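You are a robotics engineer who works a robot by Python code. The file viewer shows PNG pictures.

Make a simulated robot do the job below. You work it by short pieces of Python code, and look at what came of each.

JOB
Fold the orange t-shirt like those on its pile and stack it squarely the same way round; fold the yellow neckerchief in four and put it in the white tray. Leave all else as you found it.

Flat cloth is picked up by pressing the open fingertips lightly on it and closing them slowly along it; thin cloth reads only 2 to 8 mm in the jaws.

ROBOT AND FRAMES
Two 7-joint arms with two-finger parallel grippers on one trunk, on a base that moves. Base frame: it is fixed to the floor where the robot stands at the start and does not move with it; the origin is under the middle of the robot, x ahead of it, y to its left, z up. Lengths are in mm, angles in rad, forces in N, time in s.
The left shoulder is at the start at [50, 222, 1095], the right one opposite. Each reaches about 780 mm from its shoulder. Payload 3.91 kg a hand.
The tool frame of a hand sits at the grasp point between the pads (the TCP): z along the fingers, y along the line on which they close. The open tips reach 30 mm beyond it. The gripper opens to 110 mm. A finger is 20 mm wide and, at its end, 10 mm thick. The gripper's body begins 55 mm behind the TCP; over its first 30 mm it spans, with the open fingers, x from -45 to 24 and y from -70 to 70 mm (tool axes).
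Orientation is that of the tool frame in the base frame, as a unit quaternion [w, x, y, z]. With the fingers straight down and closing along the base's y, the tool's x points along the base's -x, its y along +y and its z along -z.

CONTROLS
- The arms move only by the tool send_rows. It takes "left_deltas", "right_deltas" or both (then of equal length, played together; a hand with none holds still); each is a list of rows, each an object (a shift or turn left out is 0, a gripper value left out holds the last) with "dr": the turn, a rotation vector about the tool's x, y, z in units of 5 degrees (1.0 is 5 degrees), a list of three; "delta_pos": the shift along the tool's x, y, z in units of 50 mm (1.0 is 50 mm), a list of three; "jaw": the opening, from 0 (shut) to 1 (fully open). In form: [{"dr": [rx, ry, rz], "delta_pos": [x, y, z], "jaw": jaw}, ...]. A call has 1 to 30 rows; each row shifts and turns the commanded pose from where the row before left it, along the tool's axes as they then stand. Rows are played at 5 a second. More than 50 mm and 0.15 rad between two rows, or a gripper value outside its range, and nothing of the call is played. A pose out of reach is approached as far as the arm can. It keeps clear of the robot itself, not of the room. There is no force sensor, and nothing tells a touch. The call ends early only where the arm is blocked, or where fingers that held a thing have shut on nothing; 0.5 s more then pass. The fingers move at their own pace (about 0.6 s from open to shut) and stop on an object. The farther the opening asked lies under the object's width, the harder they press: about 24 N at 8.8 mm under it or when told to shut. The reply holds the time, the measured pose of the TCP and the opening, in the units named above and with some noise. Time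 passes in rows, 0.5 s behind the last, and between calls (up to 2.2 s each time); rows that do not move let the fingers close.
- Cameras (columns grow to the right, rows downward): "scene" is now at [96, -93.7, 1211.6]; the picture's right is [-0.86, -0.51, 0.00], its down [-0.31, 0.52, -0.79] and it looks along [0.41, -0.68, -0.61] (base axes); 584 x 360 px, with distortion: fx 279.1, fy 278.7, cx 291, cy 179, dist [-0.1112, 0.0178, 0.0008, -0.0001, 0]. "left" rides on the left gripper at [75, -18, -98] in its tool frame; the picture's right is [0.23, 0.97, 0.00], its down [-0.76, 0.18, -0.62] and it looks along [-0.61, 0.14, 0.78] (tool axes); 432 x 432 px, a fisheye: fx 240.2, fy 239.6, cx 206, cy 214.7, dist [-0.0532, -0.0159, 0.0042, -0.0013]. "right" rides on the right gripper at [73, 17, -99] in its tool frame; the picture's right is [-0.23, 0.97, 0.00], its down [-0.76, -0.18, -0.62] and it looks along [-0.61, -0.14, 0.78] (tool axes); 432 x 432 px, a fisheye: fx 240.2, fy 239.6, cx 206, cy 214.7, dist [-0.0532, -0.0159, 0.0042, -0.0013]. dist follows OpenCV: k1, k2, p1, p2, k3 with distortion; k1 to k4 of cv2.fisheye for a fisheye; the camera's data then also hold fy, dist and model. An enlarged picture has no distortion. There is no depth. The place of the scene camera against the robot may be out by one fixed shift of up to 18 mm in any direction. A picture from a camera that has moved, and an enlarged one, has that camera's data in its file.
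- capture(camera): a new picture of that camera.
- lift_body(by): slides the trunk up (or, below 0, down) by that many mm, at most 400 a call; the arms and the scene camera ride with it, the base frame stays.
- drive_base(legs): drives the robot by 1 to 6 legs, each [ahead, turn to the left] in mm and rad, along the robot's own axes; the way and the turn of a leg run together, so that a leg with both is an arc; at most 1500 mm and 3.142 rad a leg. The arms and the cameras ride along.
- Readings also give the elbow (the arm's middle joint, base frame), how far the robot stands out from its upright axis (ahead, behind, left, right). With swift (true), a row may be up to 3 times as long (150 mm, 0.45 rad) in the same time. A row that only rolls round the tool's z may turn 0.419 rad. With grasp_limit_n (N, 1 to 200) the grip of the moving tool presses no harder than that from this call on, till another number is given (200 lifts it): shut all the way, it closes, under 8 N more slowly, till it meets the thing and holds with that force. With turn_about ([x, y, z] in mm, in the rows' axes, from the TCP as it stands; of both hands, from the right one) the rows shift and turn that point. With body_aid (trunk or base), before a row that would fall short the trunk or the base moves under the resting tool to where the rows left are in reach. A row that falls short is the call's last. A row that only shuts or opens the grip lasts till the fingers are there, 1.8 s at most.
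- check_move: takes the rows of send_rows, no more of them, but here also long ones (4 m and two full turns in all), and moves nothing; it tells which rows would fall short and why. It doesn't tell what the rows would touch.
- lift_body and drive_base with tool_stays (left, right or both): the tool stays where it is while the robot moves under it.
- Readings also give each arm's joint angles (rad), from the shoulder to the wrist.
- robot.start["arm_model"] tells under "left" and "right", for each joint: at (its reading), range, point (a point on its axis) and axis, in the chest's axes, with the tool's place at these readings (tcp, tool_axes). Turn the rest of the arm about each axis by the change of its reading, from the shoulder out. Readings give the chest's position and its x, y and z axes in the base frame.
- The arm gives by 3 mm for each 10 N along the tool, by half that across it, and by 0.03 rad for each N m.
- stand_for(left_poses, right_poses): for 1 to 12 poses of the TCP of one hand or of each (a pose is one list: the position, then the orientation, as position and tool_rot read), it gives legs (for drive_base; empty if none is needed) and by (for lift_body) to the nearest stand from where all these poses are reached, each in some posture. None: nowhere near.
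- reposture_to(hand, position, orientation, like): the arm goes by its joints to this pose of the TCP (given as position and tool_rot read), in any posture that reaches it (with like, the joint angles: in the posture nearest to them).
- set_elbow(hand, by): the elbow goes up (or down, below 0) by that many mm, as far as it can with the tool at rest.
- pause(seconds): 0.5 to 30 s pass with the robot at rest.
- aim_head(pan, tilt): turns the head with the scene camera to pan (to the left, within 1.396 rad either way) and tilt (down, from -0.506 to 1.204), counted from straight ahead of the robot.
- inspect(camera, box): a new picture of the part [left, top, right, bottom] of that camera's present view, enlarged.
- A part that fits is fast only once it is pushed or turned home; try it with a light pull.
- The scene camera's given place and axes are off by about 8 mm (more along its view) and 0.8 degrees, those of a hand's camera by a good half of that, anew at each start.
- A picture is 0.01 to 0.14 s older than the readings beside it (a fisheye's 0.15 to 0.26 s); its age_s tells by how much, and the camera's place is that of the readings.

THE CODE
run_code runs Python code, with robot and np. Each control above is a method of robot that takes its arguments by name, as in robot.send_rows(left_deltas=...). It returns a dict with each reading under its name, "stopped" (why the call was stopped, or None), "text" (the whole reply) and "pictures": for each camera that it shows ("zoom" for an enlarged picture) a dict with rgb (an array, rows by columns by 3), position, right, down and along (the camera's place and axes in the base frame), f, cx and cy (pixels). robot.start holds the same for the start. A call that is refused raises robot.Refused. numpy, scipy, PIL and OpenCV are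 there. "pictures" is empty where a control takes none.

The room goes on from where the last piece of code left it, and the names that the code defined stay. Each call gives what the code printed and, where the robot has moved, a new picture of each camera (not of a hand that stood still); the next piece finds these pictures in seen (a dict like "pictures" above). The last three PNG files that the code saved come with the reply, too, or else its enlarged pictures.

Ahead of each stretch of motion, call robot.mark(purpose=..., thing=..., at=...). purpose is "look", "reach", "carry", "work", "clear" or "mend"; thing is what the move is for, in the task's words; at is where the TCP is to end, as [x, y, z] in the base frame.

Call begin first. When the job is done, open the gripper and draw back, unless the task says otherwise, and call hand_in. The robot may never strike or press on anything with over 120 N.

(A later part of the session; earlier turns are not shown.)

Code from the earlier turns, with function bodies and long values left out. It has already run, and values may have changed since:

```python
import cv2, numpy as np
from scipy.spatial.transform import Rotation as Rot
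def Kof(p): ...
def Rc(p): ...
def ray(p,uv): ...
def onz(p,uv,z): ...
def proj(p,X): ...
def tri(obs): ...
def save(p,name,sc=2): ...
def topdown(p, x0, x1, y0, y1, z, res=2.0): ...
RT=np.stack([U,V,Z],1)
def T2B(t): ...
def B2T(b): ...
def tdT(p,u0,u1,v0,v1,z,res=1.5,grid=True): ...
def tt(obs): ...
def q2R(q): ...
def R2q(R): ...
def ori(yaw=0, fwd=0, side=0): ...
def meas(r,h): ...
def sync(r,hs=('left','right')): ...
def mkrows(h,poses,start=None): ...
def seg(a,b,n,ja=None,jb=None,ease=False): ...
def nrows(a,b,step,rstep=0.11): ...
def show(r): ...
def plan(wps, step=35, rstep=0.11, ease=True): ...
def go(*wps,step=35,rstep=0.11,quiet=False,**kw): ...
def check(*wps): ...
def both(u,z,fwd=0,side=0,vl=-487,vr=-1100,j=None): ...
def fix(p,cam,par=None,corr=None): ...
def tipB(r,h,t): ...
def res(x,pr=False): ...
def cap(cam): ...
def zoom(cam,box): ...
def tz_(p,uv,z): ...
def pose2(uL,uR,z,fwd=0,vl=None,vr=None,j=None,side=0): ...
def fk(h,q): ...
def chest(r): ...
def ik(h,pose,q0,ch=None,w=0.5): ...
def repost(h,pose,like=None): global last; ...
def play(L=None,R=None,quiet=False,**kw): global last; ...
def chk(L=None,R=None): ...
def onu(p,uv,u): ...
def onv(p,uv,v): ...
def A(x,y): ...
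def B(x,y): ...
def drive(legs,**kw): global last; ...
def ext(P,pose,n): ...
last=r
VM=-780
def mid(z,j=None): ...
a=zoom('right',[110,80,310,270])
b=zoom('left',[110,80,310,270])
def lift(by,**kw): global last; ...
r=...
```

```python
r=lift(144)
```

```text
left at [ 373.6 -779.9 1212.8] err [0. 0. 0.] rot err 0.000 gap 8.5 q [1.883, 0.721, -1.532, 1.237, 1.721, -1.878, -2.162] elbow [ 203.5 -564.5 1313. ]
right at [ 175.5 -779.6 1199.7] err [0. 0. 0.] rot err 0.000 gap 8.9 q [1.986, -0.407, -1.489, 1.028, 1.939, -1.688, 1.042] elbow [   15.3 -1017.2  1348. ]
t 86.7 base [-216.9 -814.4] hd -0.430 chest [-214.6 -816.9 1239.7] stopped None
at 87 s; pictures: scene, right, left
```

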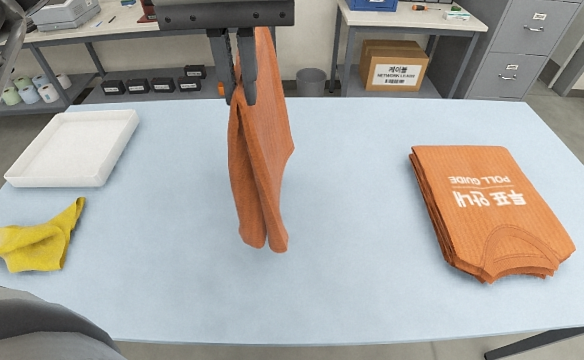

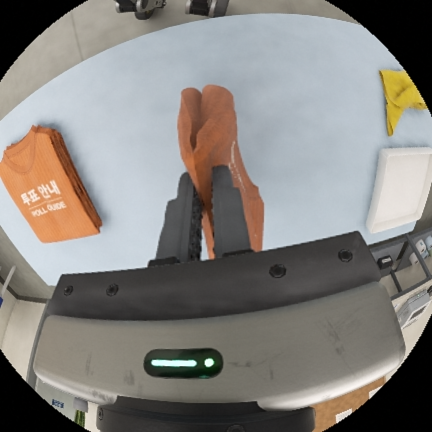

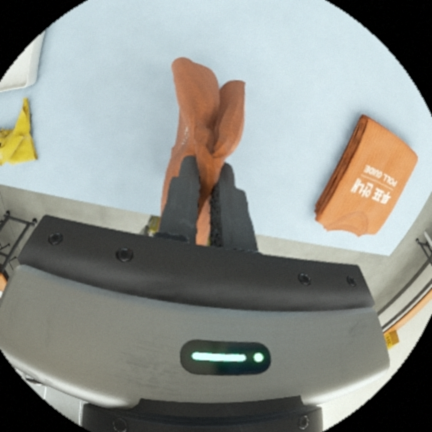

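```python
def Rz(d): return Rot.from_rotvec([0,0,np.radians(d)]).as_matrix()
HS=99.
def pair(c,ang,fwd=0,hs=None,j=None):
    # c: centre, ang: 0 = hands side by side along v (left at +v), fingers lean fwd toward the pair's own ahead
    hs=hs or HS; Q=Rz(ang); c=np.array(c,float)
    return ((c+Q@[0,hs,0],Q@ori(-90,fwd),j),(c-Q@[0,hs,0],Q@ori(90,fwd),j))
def pairpath(keys,step=30,dstep=6,start=None):
    L=[];R=[]; a=np.array(start,float)
    for k in keys:
        b=np.array(k,float); n=max(1,int(np.ceil(max(np.linalg.norm(b[:3]-a[:3])/step,np.hypot(*(b[3:5]-a[3:5]))/dstep))))
        for i in range(1,n+1):
            x=a+(b-a)*i/n; l,rr_=pair(x[:3],x[3],x[4]); L.append(l); R.append(rr_)
        a=b
    return L,R
c,C=chest(last); hd=np.degrees(np.arctan2(C[1,0],C[0,0])); print(hd)
cc=c+Rz(hd)@[440,0,0]; cc[2]=1255
keys=[[(274+cc[0])/2+10,(-780+cc[1])/2+30,1225,-62,8],[cc[0],cc[1],cc[2],hd,22]]
L,R=pairpath(keys,start=[274.3,-779.8,1208,-90,0])
rr=chk(L,R); print(len(L),cc)
if 'every row is in reach' in rr['text']:
    robot.mark(purpose='carry',thing='orange t-shirt',at=[float(a) for a in T2B([450,-1185,890])])
    r=play(L,R)
```

```text
-24.648439779369383
every row is in reach
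12 [  185.3 -1000.4  1255. ]
NOTE ["left joints allow a turn about the tool's z of: [2.618, -3.316]", "right joints allow a turn about the tool's z of: [3.316, -2.618]"]
left at [ 224.7 -910.1 1255.4] err [-1.8  0.3  0.4] rot err 0.005 gap 8.2 q [2.056, 0.567, -1.503, 1.822, 1.684, -1.67, -0.311] elbow [ 192.9 -601.6 1364. ]
right at [  143.1 -1090.7  1257.5] err [-1.  -0.3  2.5] rot err 0.009 gap 8.6 q [2.019, 0.56, -1.452, 1.813, 1.658, -1.714, -0.305] elbow [ -106.6 -1266.3  1356. ]
t 90.3 base [-217.  -814.4] hd -0.430 chest [-214.9 -817.  1240.6] stopped None
at 90 s; pictures: scene, right, left
```

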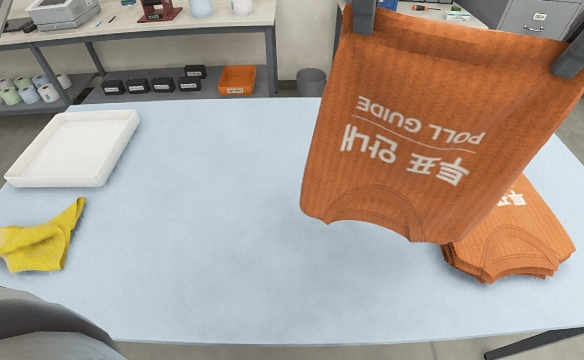

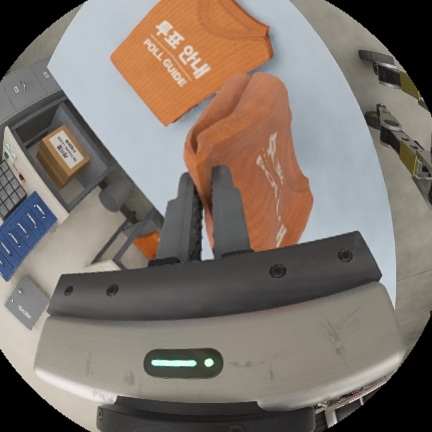

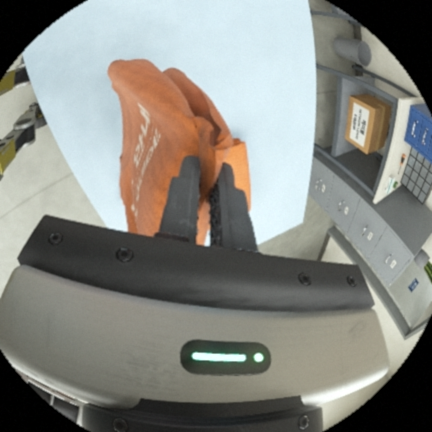

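```python
def simlegs(legs,st=None):
    if st is None:
        c,C=chest(last); st=(c[0],c[1],np.arctan2(C[1,0],C[0,0]))
    u,v,h=st; out=[]
    for a,t in legs:
        for i in range(100):
            h+=t/200; u+=a/100*np.cos(h); v+=a/100*np.sin(h); h+=t/200
        out.append((round(u),round(v),round(h,3)))
    return out
S=cap('scene');Rr=cap('right');Ll=cap('left')
print('tips',tt([(S,(328,224)),(Rr,(313,200))]),tt([(S,(411,242)),(Ll,(128,232))]))
legs=[[-50,-0.6],[0,-0.541],[392,0],[150,1.571]]
print(simlegs(legs))
```

```text
tips (array([ 166.5, -886.2,  958.5]), [15.1, 15.1]) (array([  109.3, -1032. ,  1044.6]), [59.3, 59.3])
[(-252, -784, np.float64(-1.03)), (-252, -784, np.float64(-1.571)), (-252, -1176, np.float64(-1.571)), (-156, -1272, np.float64(-0.0))]
at 92 s; pictures: none, as the robot has not moved
```

```python
def onplane(p,uv,p0,n):
    d=ray(p,uv)@RT; o=B2T(p['position']); return o+d*(((np.array(p0)-o)@n)/(d@n))[:,None]
n=Rz(hd)@[1,0,0]
for off in (-15,10): print(onplane(S,[(328,224),(411,242),(301,210),(450,243)],cc+n*off,n))
robot.mark(purpose='carry',thing='orange t-shirt',at=[float(a) for a in T2B([450,-1185,890])])
r=drive([[-50,-0.6],[0,-0.541],[404,0],[146,1.571]])
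r=robot.aim_head(pan=0.0,tilt=0.95); last=r
```

```text
[[  212.5  -905.2   858.9]
 [  148.  -1045.6   894.3]
 [  237.   -851.7   874.1]
 [  124.9 -1096.    928.5]]
[[  237.2  -911.2   819.6]
 [  167.5 -1063.2   857.9]
 [  263.8  -853.3   836. ]
 [  142.5 -1117.7   895. ]]
left at [  282.6 -1187.9  1255.2] err [0. 0. 0.] rot err 0.000 gap 8.1 q [2.054, 0.567, -1.497, 1.817, 1.684, -1.672, -0.318] elbow [ 127.3 -920.4 1362. ]
right at [  280.4 -1385.8  1256.8] err [0. 0. 0.] rot err 0.000 gap 8.4 q [2.035, 0.564, -1.47, 1.813, 1.672, -1.698, -0.314] elbow [  122.4 -1649.1  1359. ]
t 101.7 base [ -157.8 -1282.8] hd -0.010 chest [ -157.5 -1282.3  1239.4] stopped None
at 103 s; pictures: scene, right, left
```

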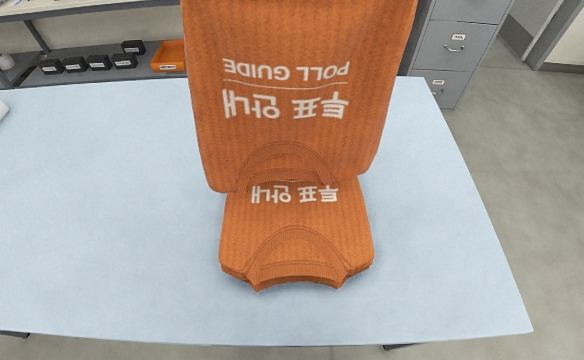

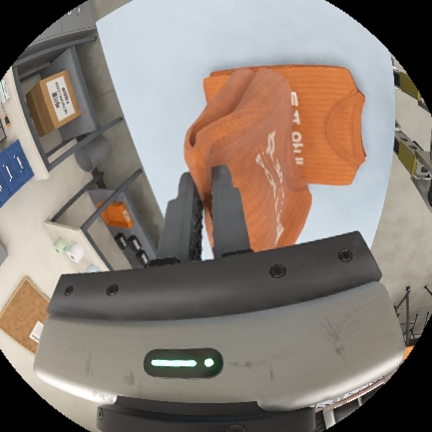

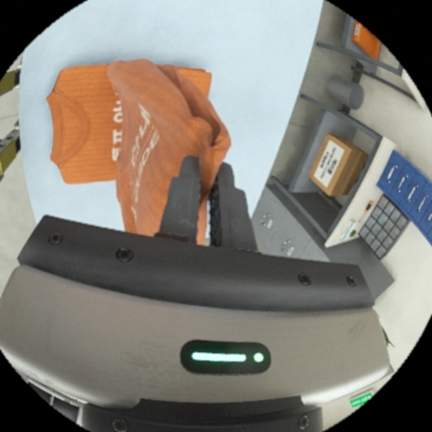

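```python
S=cap('scene');Rr=cap('right');Ll=cap('left')
zs=zoom('scene',[185,130,400,300]); zr=zoom('right',[190,50,380,260]); zl=zoom('left',[35,45,245,255])
save(zs,'a.png',2); save(np.hstack([zr['rgb'],zl['rgb']]),'b.png',1.5)
save(np.hstack([tdT(S,30,520,-1480,-1100,850,1.0),tdT(Rr,30,520,-1480,-1100,850,1.0),tdT(Ll,30,520,-1480,-1100,850,1.0)]),'td.png',1)
```

```text
at 103 s; pictures: a.png, b.png, td.png
```

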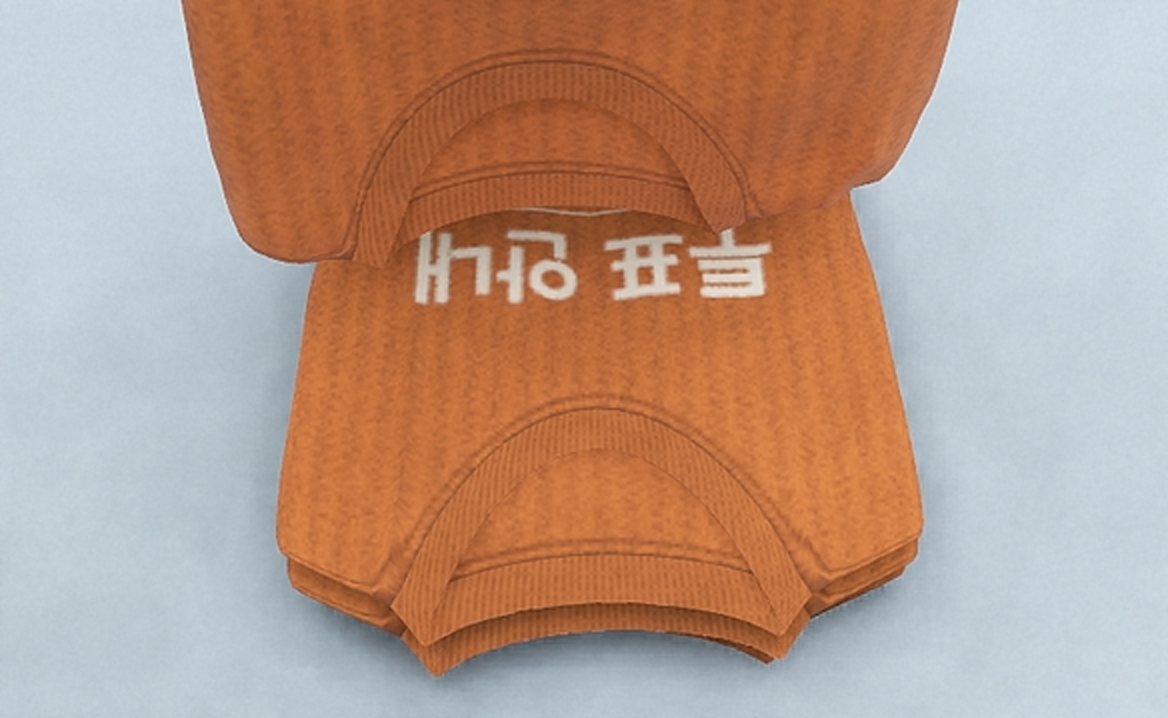

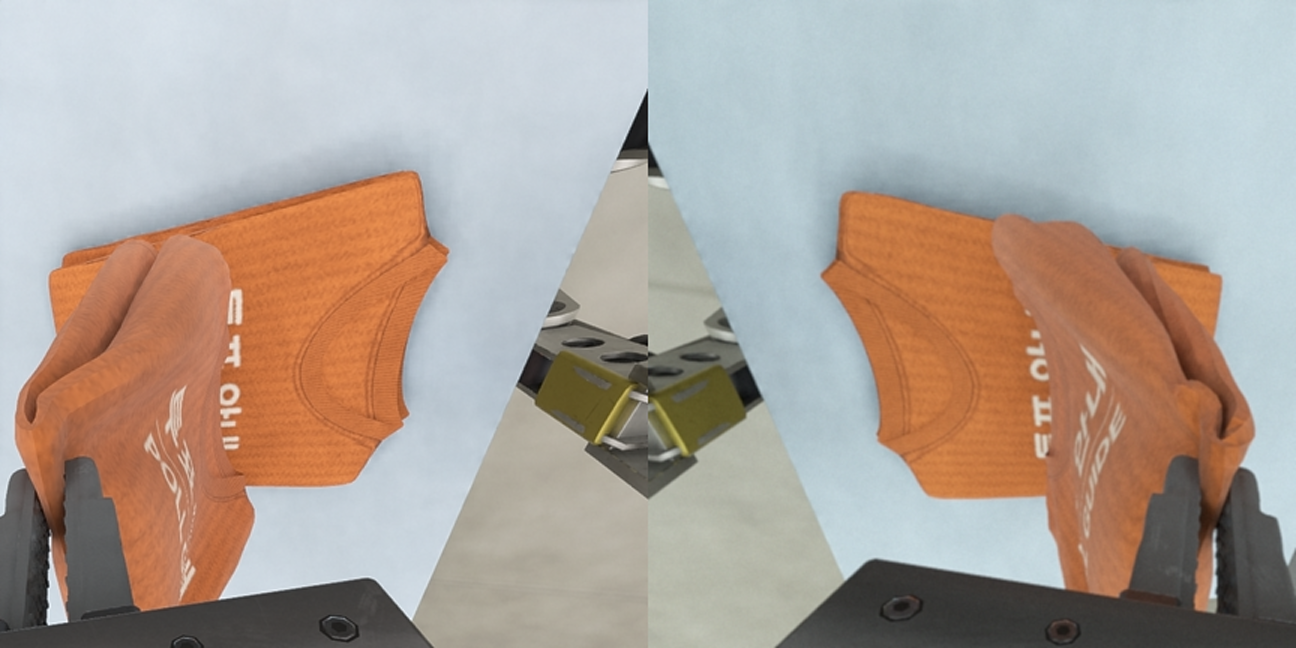

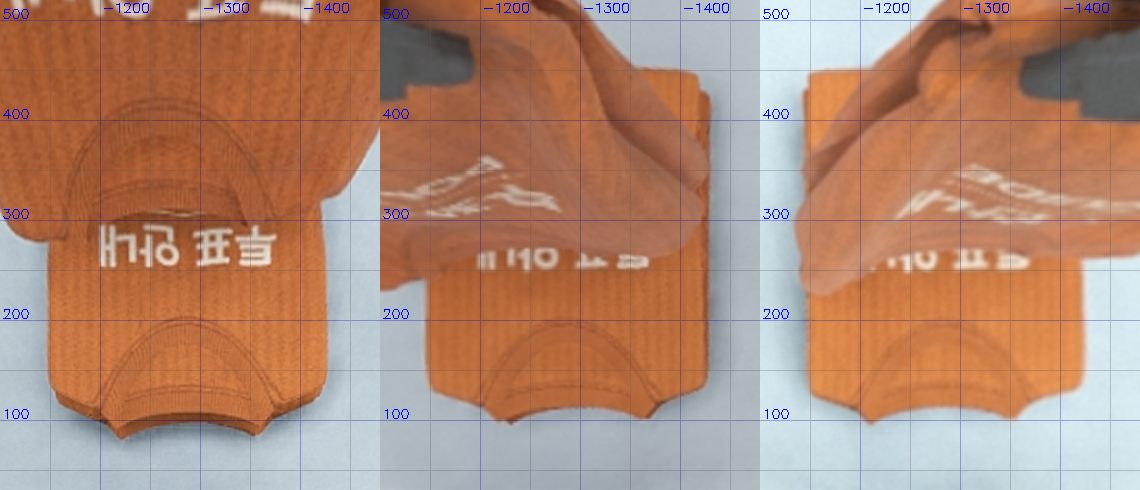

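```python
print('left tip',tt([(zs,(385/2,267/2)),(zr,A(246,476))]))
print('right tip',tt([(zs,(722/2,232/2)),(zl,B(1050,530))]))
print('right corners',tz_(zr,[A(137,240),A(110,255),A(185,238),A(225,262)],925))
print('left corners',tz_(zl,[B(1135,248),B(1150,262),B(1010,215),B(1080,225)],925))
print('print',tt([(S,(224,117)),(Rr,(266,247))]))
VP=-1286
st=[281.5,-1286.8,1256,-0.6,22]
keys=[[150,VP,1238,0,-5],[88,VP,1205,0,-15],[108,VP,1186,0,-15],[160,VP,1156,0,-12],[230,VP,1106,0,-10],[300,VP,1051,0,-8],[360,VP,991,0,-4],[400,VP,936,0,0],[425,VP,895,0,0]]
L,R=pairpath(keys,start=st); rr=chk(L,R); print(len(L))
```

```text
left tip (array([  237.6, -1194.9,   907.5]), [1.3, 1.3])
right tip (array([  238.1, -1357.5,   972.5]), [32.0, 32.0])
right corners [[  328.8 -1430.1   925. ]
 [  352.9 -1424.4   925. ]
 [  290.9 -1423.6   925. ]
 [  261.1 -1401.5   925. ]]
left corners [[  334.4 -1138.9   925. ]
 [  348.2 -1146.    925. ]
 [  240.8 -1137.2   925. ]
 [  290.3 -1132.9   925. ]]
print (array([  291.3, -1171.7,  1062.9]), [19.7, 19.7])
every row is in reach
26
at 103 s; pictures: scene
```

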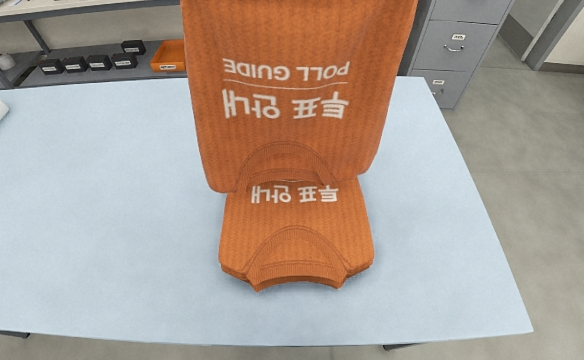

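```python
k1=[[150,VP,1236,0,-5],[70,VP,1205,0,-18]]
k2=[[75,VP,1186,0,-18],[115,VP,1180,0,-16],[160,VP,1156,0,-12],[230,VP,1106,0,-10],[300,VP,1051,0,-8],[360,VP,991,0,-4],[400,VP,936,0,0],[425,VP,895,0,0]]
L,R=pairpath(k1+k2,start=st); rr=chk(L,R)
if 'every row is in reach' in rr['text']:
    L,R=pairpath(k1,start=st,step=25); r=play(L,R); st=k1[-1]
```

```text
every row is in reach
NOTE ["left joints allow a turn about the tool's z of: [3.316, -3.491]", "right joints allow a turn about the tool's z of: [3.491, -3.316]"]
left at [   69.9 -1186.8  1205.4] err [-0.1  0.2  0.4] rot err 0.000 gap 7.9 q [1.972, 0.637, -1.407, 2.192, 2.386, -1.676, 0.089] elbow [ 125.6 -901.8 1340. ]
right at [   69.8 -1385.1  1204.8] err [-0.2 -0.1 -0.2] rot err 0.003 gap 8.2 q [1.948, 0.639, -1.388, 2.189, 2.375, -1.696, 0.077] elbow [  120.3 -1669.1  1335. ]
t 105.7 base [ -157.7 -1282.9] hd -0.010 chest [ -157.5 -1282.6  1239.4] stopped None
at 106 s; pictures: scene, right, left
```

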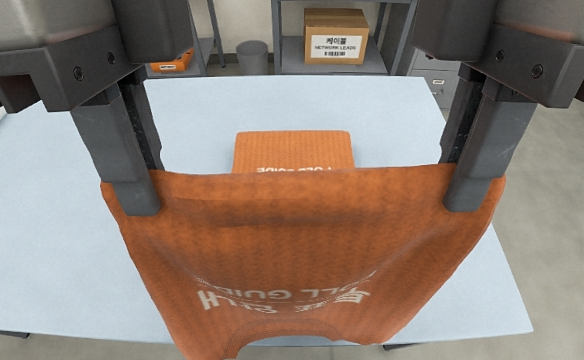

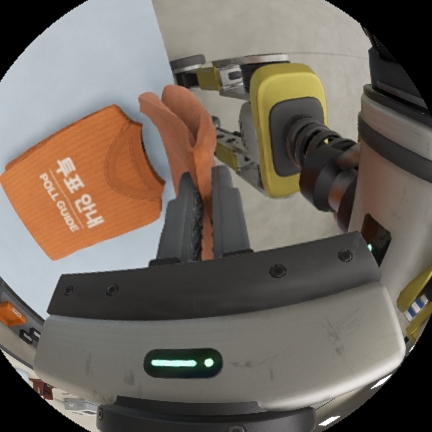

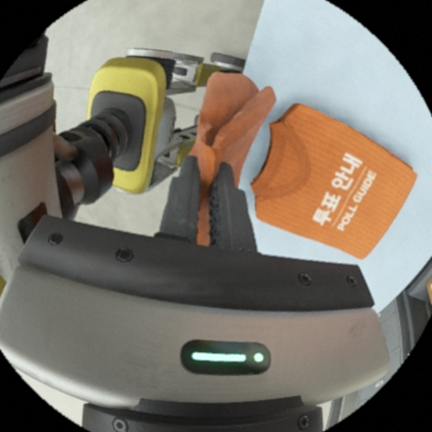

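```python
zr=zoom('right',[100,60,250,210]); zl=zoom('left',[170,55,320,205])
save(np.hstack([zr['rgb'],zl['rgb']]),'b.png',1.5)
save(np.hstack([tdT(zl,-80,250,-1330,-1080,872,0.6),tdT(zr,-80,250,-1490,-1240,872,0.6)]),'td.png',1)
```

```text
at 109 s; pictures: b.png, td.png
```

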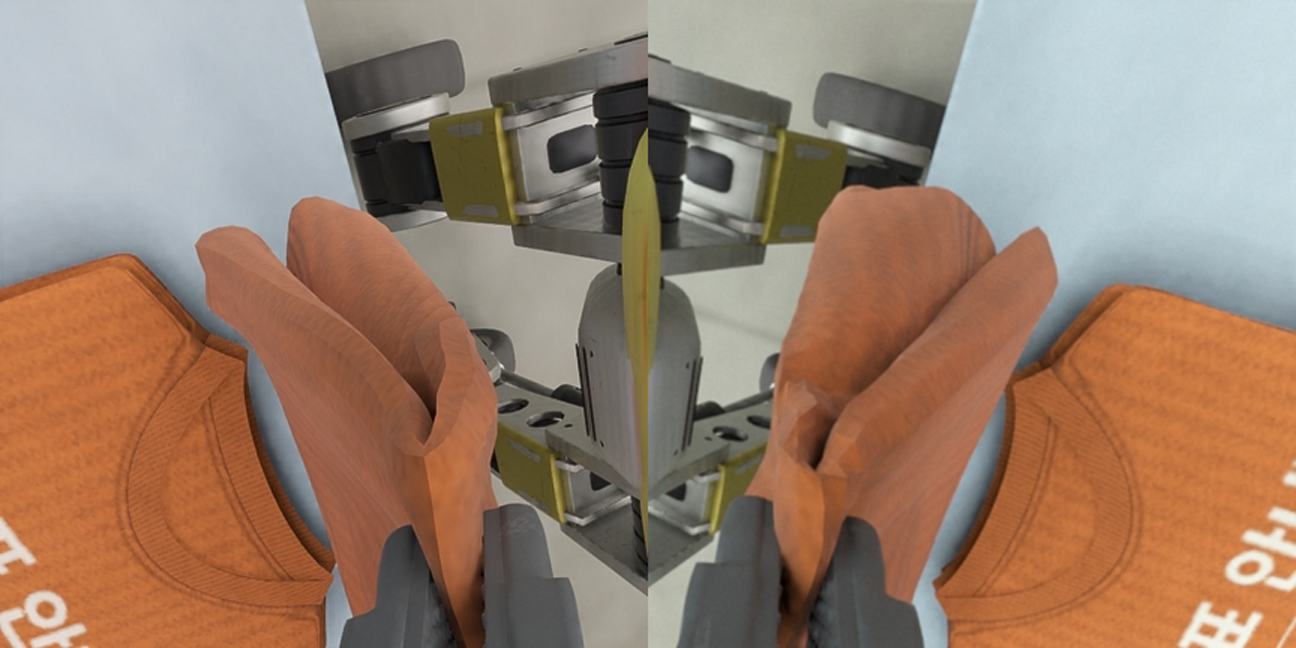

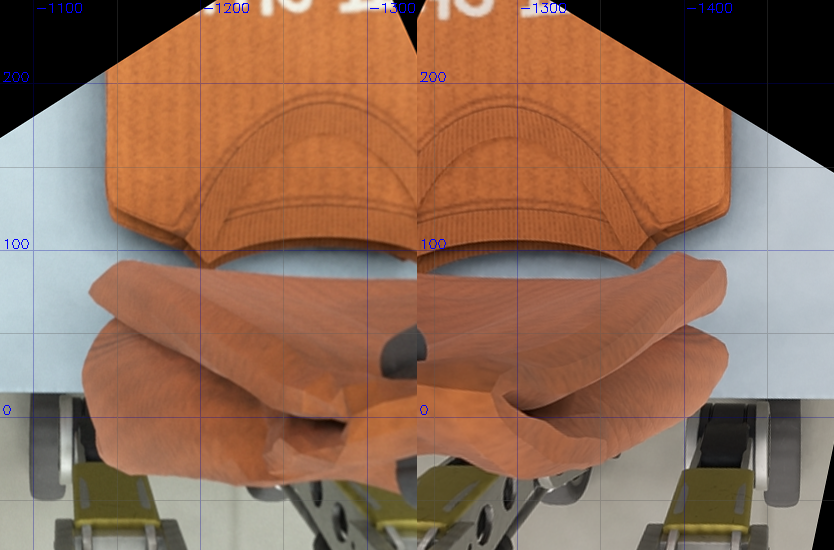

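```python
VP=-1287
k2=[[98,VP,1200,0,-18],[104,VP,1183,0,-18],[140,VP,1175,0,-16],[185,VP,1152,0,-13],[245,VP,1106,0,-10],[305,VP,1051,0,-8]]
L,R=pairpath(k2,start=st,step=20); r=play(L,R); st=k2[-1]
zs=zoom('scene',[185,130,400,320]); save(zs,'a.png',2)
```

```text
NOTE ["left joints allow a turn about the tool's z of: [2.443, -3.84]", "right joints allow a turn about the tool's z of: [3.84, -2.443]"]
left at [  305.1 -1188.3  1050.8] err [ 0.1 -0.3 -0.2] rot err 0.006 gap 8.0 q [1.635, 0.457, -1.669, 1.497, 1.758, -1.581, -0.532] elbow [ 170.5 -950.  1256. ]
right at [  305.2 -1385.9  1050.5] err [ 0.2  0.1 -0.5] rot err 0.006 gap 8.2 q [1.618, 0.457, -1.644, 1.491, 1.74, -1.593, -0.552] elbow [  164.3 -1621.5  1252. ]
t 112.7 base [ -157.7 -1282.9] hd -0.010 chest [ -157.7 -1282.6  1239.9] stopped None
at 113 s; pictures: scene, right, left, a.png
```

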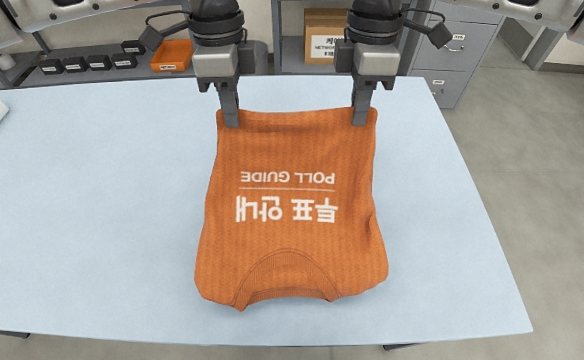

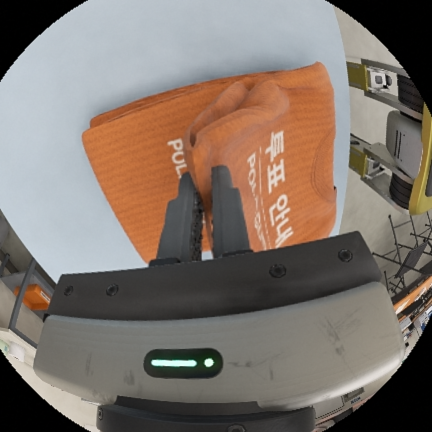

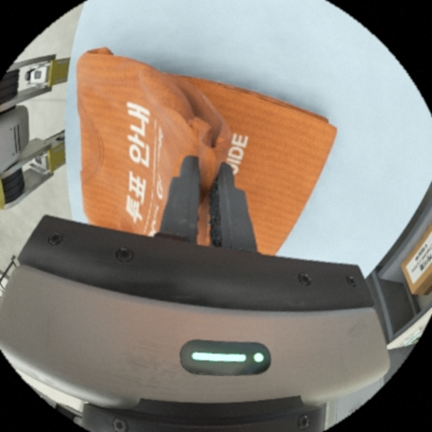

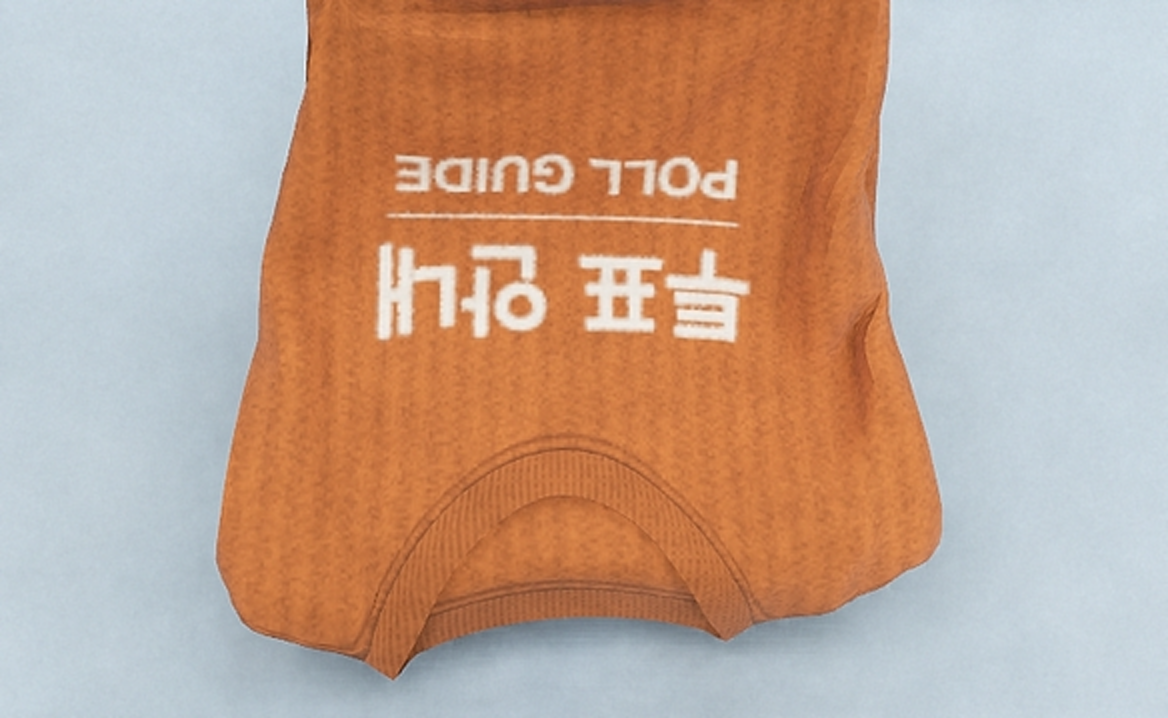

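```python
S=cap('scene');Rr=cap('right');Ll=cap('left')
zr=zoom('right',[180,45,350,215]); zl=zoom('left',[60,30,230,200])
save(np.hstack([zr['rgb'],zl['rgb']]),'b.png',1.5)
save(np.hstack([tdT(Ll,20,500,-1480,-1090,870,1.0),tdT(S,20,500,-1480,-1090,870,1.0),tdT(Rr,20,500,-1480,-1090,870,1.0)]),'td.png',1)
```

```text
at 113 s; pictures: b.png, td.png
```

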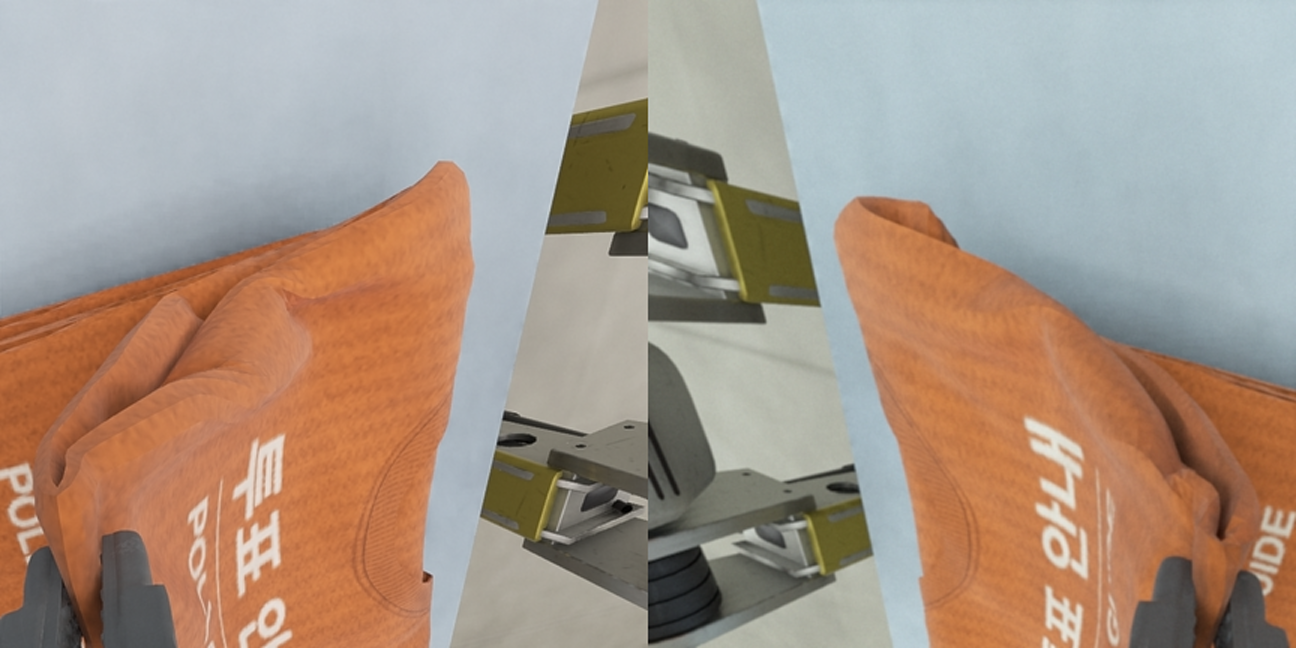

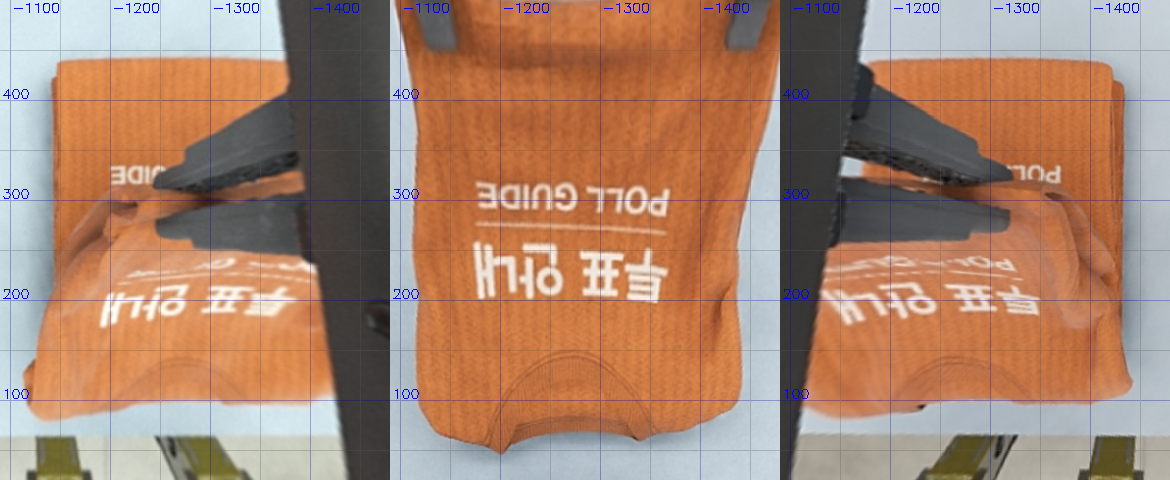

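```python
k3=[[365,-1290,1000,0,-4],[405,-1290,945,0,0],[424,-1289,905,0,0]]
L,R=pairpath(k3,start=st,step=18); r=play(L,R); st=k3[-1]
S=cap('scene');Rr=cap('right');Ll=cap('left')
zs=zoom('scene',[185,110,400,320]); save(zs,'a.png',2)
save(np.hstack([tdT(Ll,20,500,-1480,-1090,870,1.0),tdT(S,20,500,-1480,-1090,870,1.0),tdT(Rr,20,500,-1480,-1090,870,1.0)]),'td.png',1)
```

```text
NOTE ["left joints allow a turn about the tool's z of: [1.92, -3.84]", "right joints allow a turn about the tool's z of: [4.014, -1.92]"]
left at [  422.8 -1190.3   905.8] err [-1.2 -0.3  0.8] rot err 0.003 gap 8.2 q [1.354, 0.119, -1.723, 0.703, 1.562, -1.295, -0.96] elbow [  185.2 -1048.2  1175. ]
right at [  424.9 -1388.1   905.6] err [ 0.9 -0.1  0.6] rot err 0.004 gap 8.5 q [1.344, 0.103, -1.696, 0.658, 1.546, -1.306, -1.007] elbow [  179.9 -1518.3  1172. ]
t 116.5 base [ -157.8 -1282.8] hd -0.010 chest [ -158.1 -1282.3  1241.4] stopped None
at 117 s; pictures: scene, right, left, a.png, td.png
```

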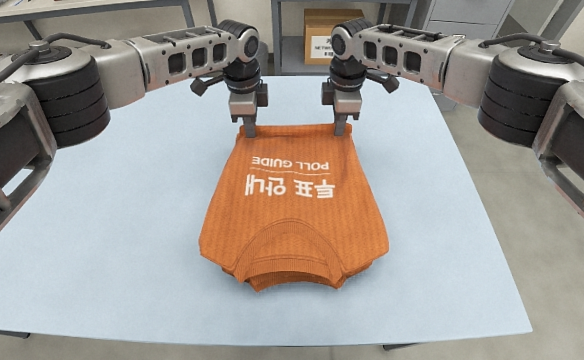

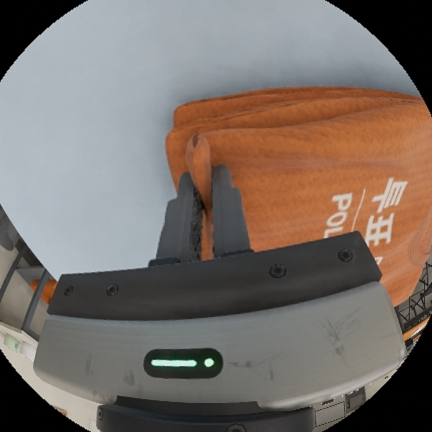

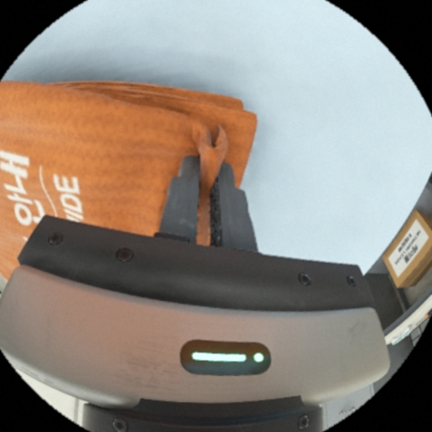

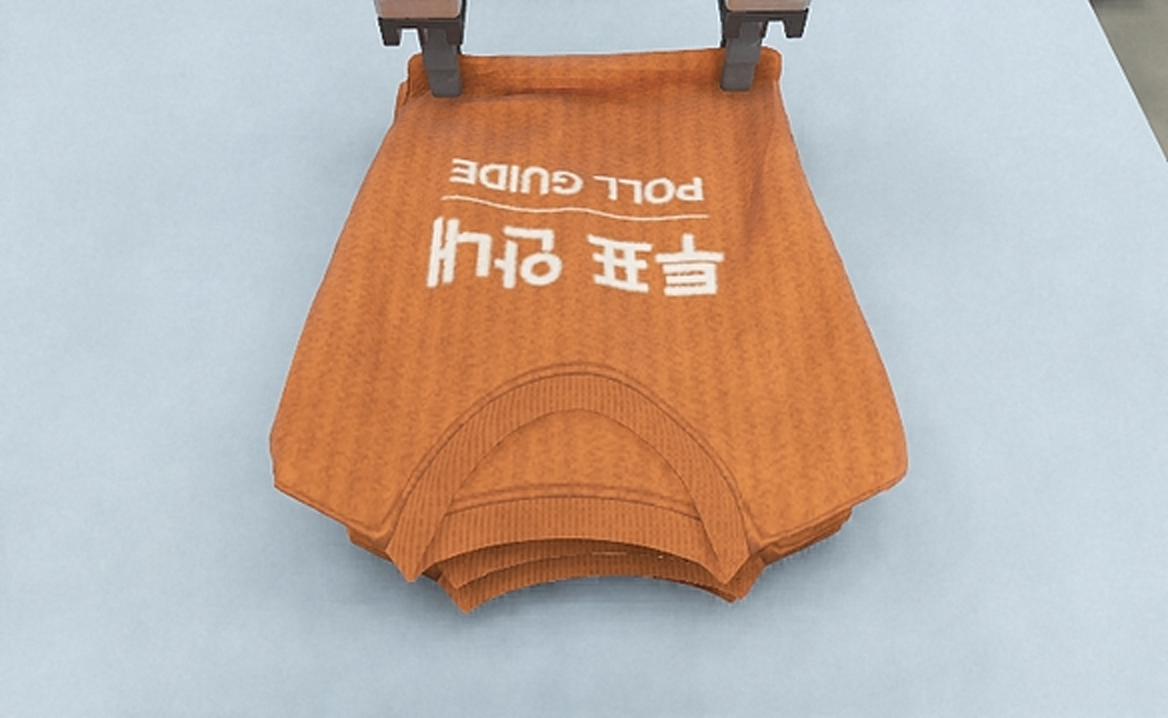

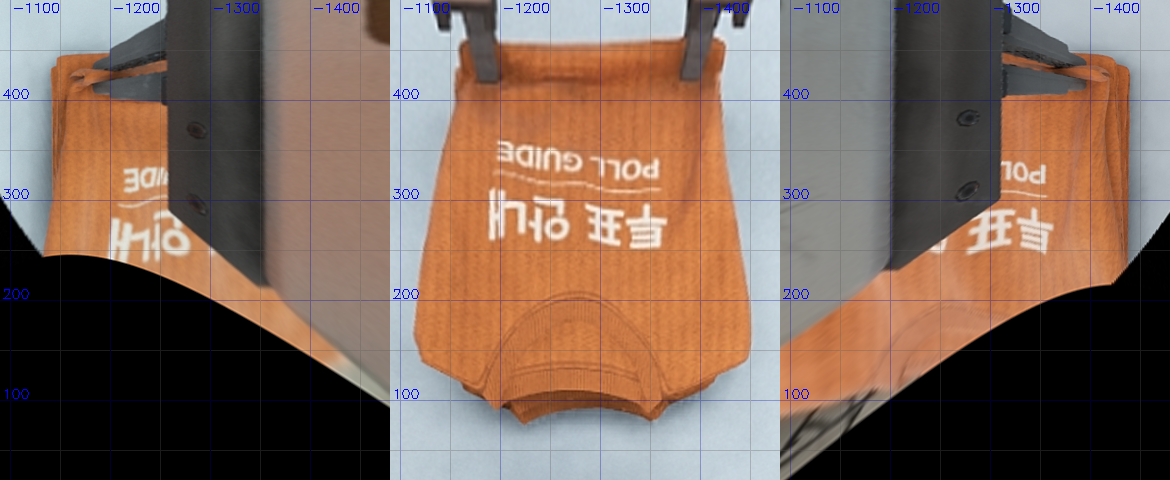

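```python
def pp(c,fwd,j,hs=None):
    l,r_=pair(c,0,fwd,hs,j); return dict(left=l,right=r_)
wps=[dict(pp([427,-1289,899],0,0.0),n=2),dict(pp([449,-1289,900],9,0.5),n=4),dict(pp([480,-1289,906],20,0.55),n=4)]
L,R=plan(wps); rr=chk(L,R)
if 'every row is in reach' in rr['text']:
    robot.mark(purpose='clear',thing='orange t-shirt',at=[float(a) for a in T2B([480,-1190,906])])
    r=play(L,R)
    a=zoom('right',[110,70,310,270]); b=zoom('left',[110,70,310,270])
    save(np.hstack([a['rgb'],b['rgb']]),'z.png',1.3)
```

```text
every row is in reach
NOTE ["left joints allow a turn about the tool's z of: [2.094, -3.84]", "right joints allow a turn about the tool's z of: [3.84, -2.094]"]
left at [  478.5 -1190.6   907.9] err [-1.5 -0.6  1.9] rot err 0.004 gap 61.2 q [1.381, 0.143, -1.826, 0.773, 1.391, -0.976, -0.81] elbow [  185.5 -1040.6  1178. ]
right at [  479.8 -1387.5   907.9] err [-0.2  0.5  1.9] rot err 0.004 gap 59.6 q [1.363, 0.138, -1.78, 0.744, 1.372, -0.984, -0.857] elbow [  179.7 -1529.1  1174. ]
t 119.3 base [ -157.8 -1282.8] hd -0.010 chest [ -158.5 -1282.3  1239.2] stopped None
at 119 s; pictures: scene, right, left, z.png
```

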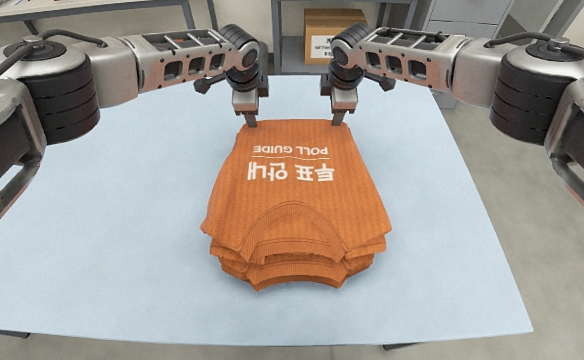

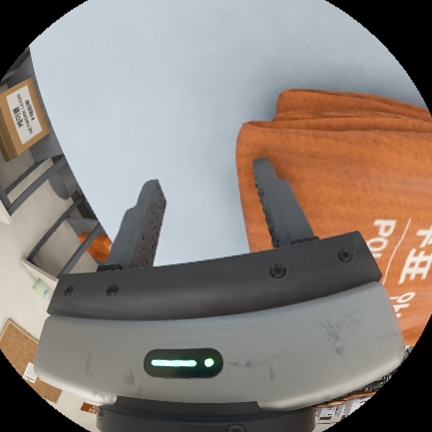

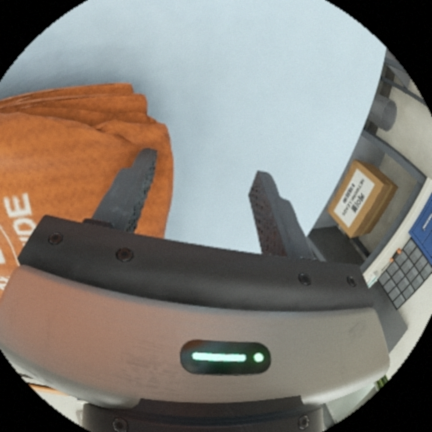

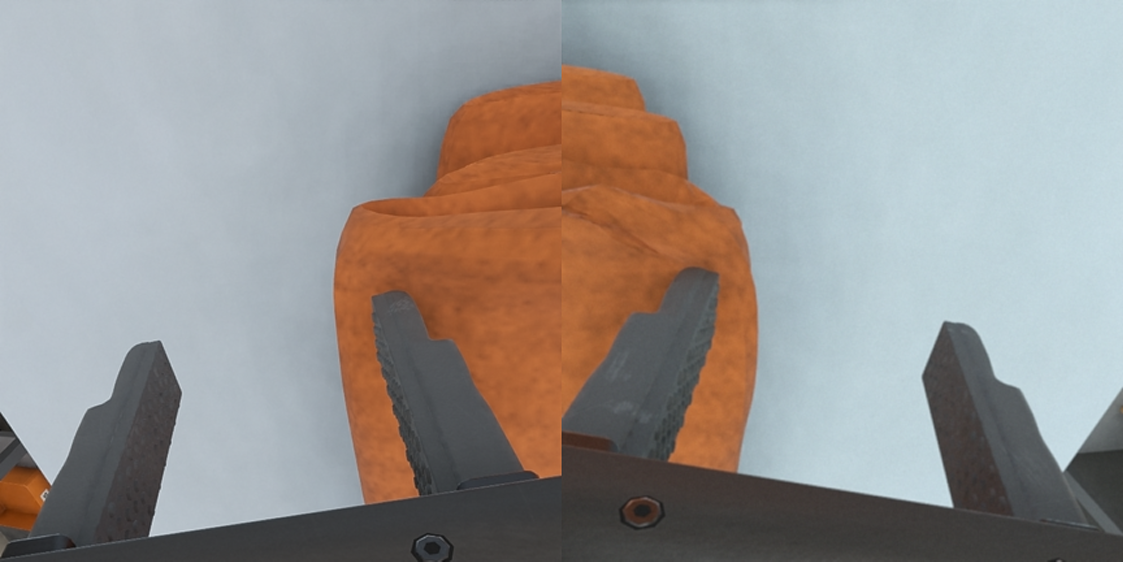

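```python
S=cap('scene');Rr=cap('right');Ll=cap('left')
zs=zoom('scene',[190,180,400,300]); save(zs,'a.png',2)
save(np.hstack([tdT(Ll,20,540,-1480,-1090,865,1.0),tdT(S,20,540,-1480,-1090,865,1.0),tdT(Rr,20,540,-1480,-1090,865,1.0)]),'td.png',1)
```

```text
at 119 s; pictures: a.png, td.png
```

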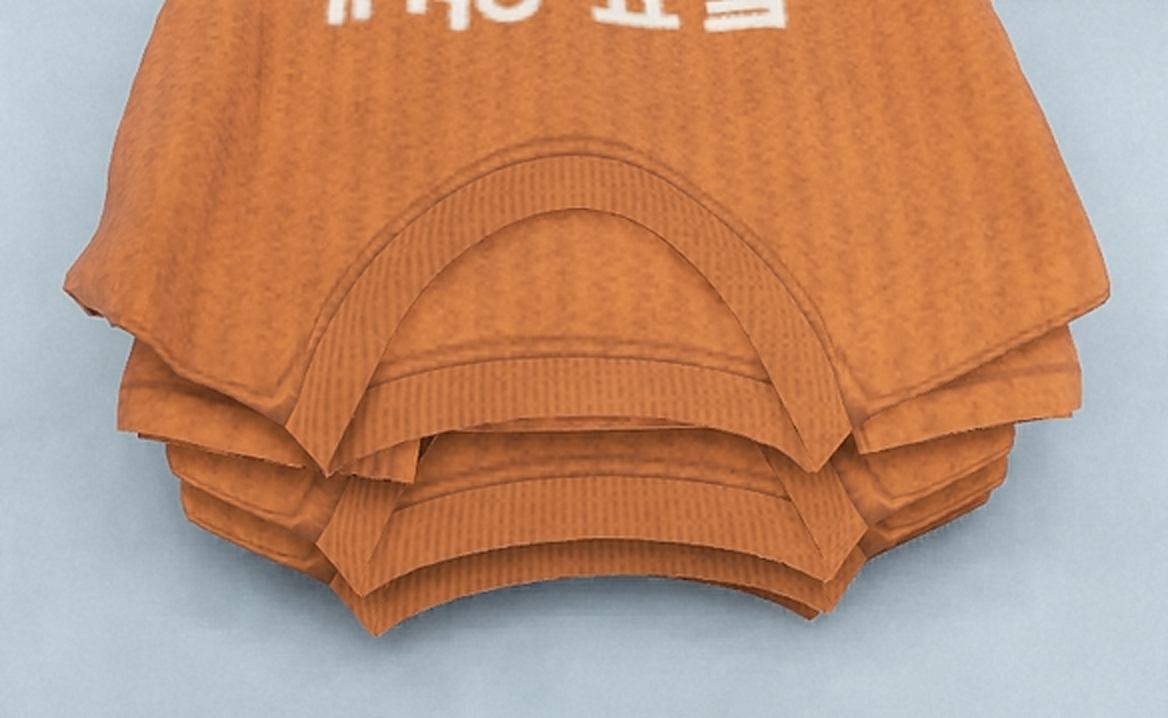

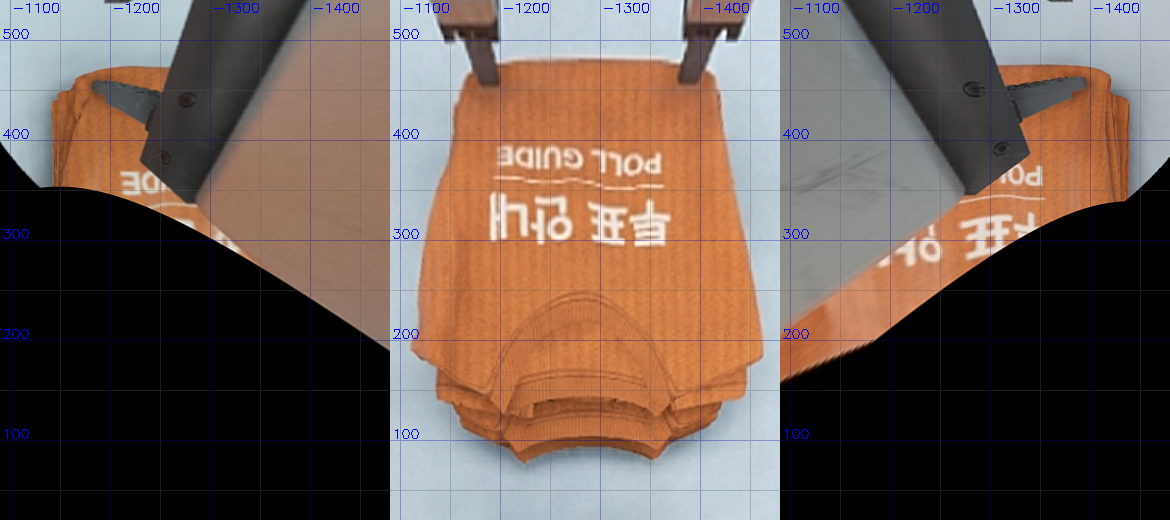

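```python
np.set_printoptions(precision=2)
ql=np.array(last['left_joint angles'])
for bu,bz in ((-378,1240),(-378,1120),(-330,1240),(-430,1140)):
    ch=(np.array([bu,-1283,bz]),np.eye(3)); q=ql.copy(); print('base',bu,bz)
    for P,f in (([260,-1170,1000],35),([120,-1130,900],60),([90,-1125,885],70),([200,-1125,872],70),([180,-1190,960],70),([170,-1190,872],70)):
        q,e,el=ik('left',(P,ori(-90,f)),q,ch); print('  ',P,f,q,'%.1f'%e,el)
np.set_printoptions(precision=1)
```

```text
base -378 1240
   [260, -1170, 1000] 35 [ 1.55  0.37 -1.83  1.25  1.07 -0.97 -0.46] 0.0 [ -44.13 -969.97 1228.17]
   [120, -1130, 900] 60 [ 1.13  0.7  -1.91  1.87 -0.15 -1.18  0.31] 0.0 [-113.57 -884.65 1130.62]
   [90, -1125, 885] 70 [ 1.01  0.69 -1.97  1.86 -0.47 -1.31  0.47] 0.0 [-128.87 -884.64 1104.76]
   [200, -1125, 872] 70 [ 1.07  0.54 -1.91  1.44 -0.37 -1.    0.51] 0.0 [ -97.81 -924.95 1107.6 ]
   [180, -1190, 960] 70 [ 1.21  0.49 -1.85  1.71 -0.15 -1.24  0.3 ] 0.0 [ -76.42 -936.42 1138.96]
   [170, -1190, 872] 70 [ 1.05  0.4  -1.92  1.48 -0.32 -1.18  0.46] 0.0 [ -87.9  -960.98 1093.85]
base -378 1120
   [260, -1170, 1000] 35 [ 1.76  0.4  -1.76  1.29  1.27 -1.14 -0.58] 0.0 [ -50.28 -963.44 1168.65]
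   [120, -1130, 900] 60 [ 1.39  0.8  -1.84  2.14  0.15 -1.29  0.15] 0.0 [-111.   -860.95 1075.94]
   [90, -1125, 885] 70 [ 1.27  0.82 -1.93  2.2  -0.21 -1.41  0.28] 0.0 [-122.73 -856.16 1049.55]
   [200, -1125, 872] 70 [ 1.32  0.68 -1.87  1.78 -0.1  -1.1   0.28] 0.0 [ -94.3  -887.68 1053.75]
   [180, -1190, 960] 70 [ 1.47  0.57 -1.78  1.93  0.14 -1.33  0.14] 0.0 [ -68.33 -917.29 1089.14]
   [170, -1190, 872] 70 [ 1.3   0.52 -1.87  1.82 -0.08 -1.3   0.28] 0.0 [ -72.   -928.82 1042.41]
base -330 1240
   [260, -1170, 1000] 35 [ 1.54  0.48 -1.8   1.52  0.95 -1.07 -0.3 ] 0.0 [  -7.86 -939.47 1226.17]
   [120, -1130, 900] 60 [ 1.12  0.73 -1.99  2.01 -0.21 -1.31  0.37] 0.0 [ -73.29 -876.23 1129.65]
   [90, -1125, 885] 70 [ 0.99  0.71 -2.06  1.99 -0.53 -1.46  0.5 ] 0.0 [ -86.77 -879.88 1102.52]
   [200, -1125, 872] 70 [ 1.08  0.6  -1.98  1.62 -0.4  -1.15  0.53] 0.0 [ -57.77 -908.99 1111.39]
   [180, -1190, 960] 70 [ 1.2   0.53 -1.91  1.88 -0.19 -1.39  0.33] 0.0 [ -34.02 -926.59 1137.74]
   [170, -1190, 872] 70 [ 1.04  0.44 -1.98  1.65 -0.35 -1.33  0.48] 0.0 [ -45.43 -949.83 1092.91]
base -430 1140
   [260, -1170, 1000] 35 [ 1.69  0.24 -1.77  0.92  1.34 -1.04 -0.78] 0.0 [  -87.89 -1008.53  1170.21]
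   [120, -1130, 900] 60 [ 1.3   0.74 -1.74  1.91  0.15 -1.15  0.06] 0.0 [-155.49 -875.62 1074.61]
   [90, -1125, 885] 70 [ 1.18  0.77 -1.79  1.98 -0.21 -1.24  0.23] 0.0 [-172.07 -867.11 1049.33]
   [200, -1125, 872] 70 [ 1.23  0.59 -1.75  1.51 -0.12 -0.93  0.22] 0.0 [-137.89 -912.05 1049.29]
   [180, -1190, 960] 70 [ 1.38  0.51 -1.7   1.69  0.1  -1.17  0.07] 0.0 [-116.01 -933.22 1085.19]
   [170, -1190, 872] 70 [ 1.21  0.46 -1.77  1.57 -0.11 -1.12  0.22] 0.0 [-123.55 -945.99 1039.88]
at 119 s; pictures: none, as the robot has not moved
```

```python
robot.mark(purpose='mend',thing='orange t-shirt',at=[float(a) for a in T2B([90,-1125,890])])
r=go(dict(pp([476,-1289,940],22,0.5),n=2),dict(pp([455,-1287,1000],35,0.3,hs=125),n=3),quiet=True)
r=drive([[-215,0]])
wps=[dict(pp([130,-1286,945],58,0.25,hs=158)),dict(pp([85,-1286,900],70,0.22,hs=160))]
L,R=plan(wps,step=30); rr=chk(L,R)
if 'every row is in reach' in rr['text']:
    r=play(L,R)
```

```text
NOTE ["left joints allow a turn about the tool's z of: [2.793, -4.538]", "right joints allow a turn about the tool's z of: [4.538, -2.793]"]
left at [  238.1 -1160.1  1000.3] err [0. 0. 0.] rot err 0.000 gap 33.3 q [1.609, 0.457, -1.909, 1.426, 1.047, -0.969, -0.335] elbow [ -44.5 -946.7 1243. ]
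right at [  239.6 -1410.3  1000.5] err [0. 0. 0.] rot err 0.000 gap 32.6 q [1.581, 0.459, -1.869, 1.407, 1.038, -0.967, -0.379] elbow [  -51.9 -1620.8  1236. ]
t 122.7 base [ -376.  -1274.5] hd -0.006 chest [ -373.9 -1280.3  1238.9] stopped None
every row is in reach
NOTE ["left joints allow a turn about the tool's z of: [3.84, -4.014]", "right joints allow a turn about the tool's z of: [4.189, -3.84]"]
left at [   84.3 -1125.7   899.7] err [-0.7  0.3 -0.3] rot err 0.001 gap 24.3 q [1.15, 0.674, -2.129, 1.948, -0.403, -1.41, 0.545] elbow [-102.8 -888.6 1129. ]
right at [   84.5 -1445.6   900.1] err [-0.5  0.4  0.1] rot err 0.005 gap 23.6 q [1.112, 0.707, -2.075, 1.944, -0.433, -1.36, 0.508] elbow [ -119.6 -1684.8  1125. ]
t 124.9 base [ -376.5 -1274.5] hd -0.006 chest [ -374.  -1280.2  1238.4] stopped None
at 125 s; pictures: scene, right, left
```

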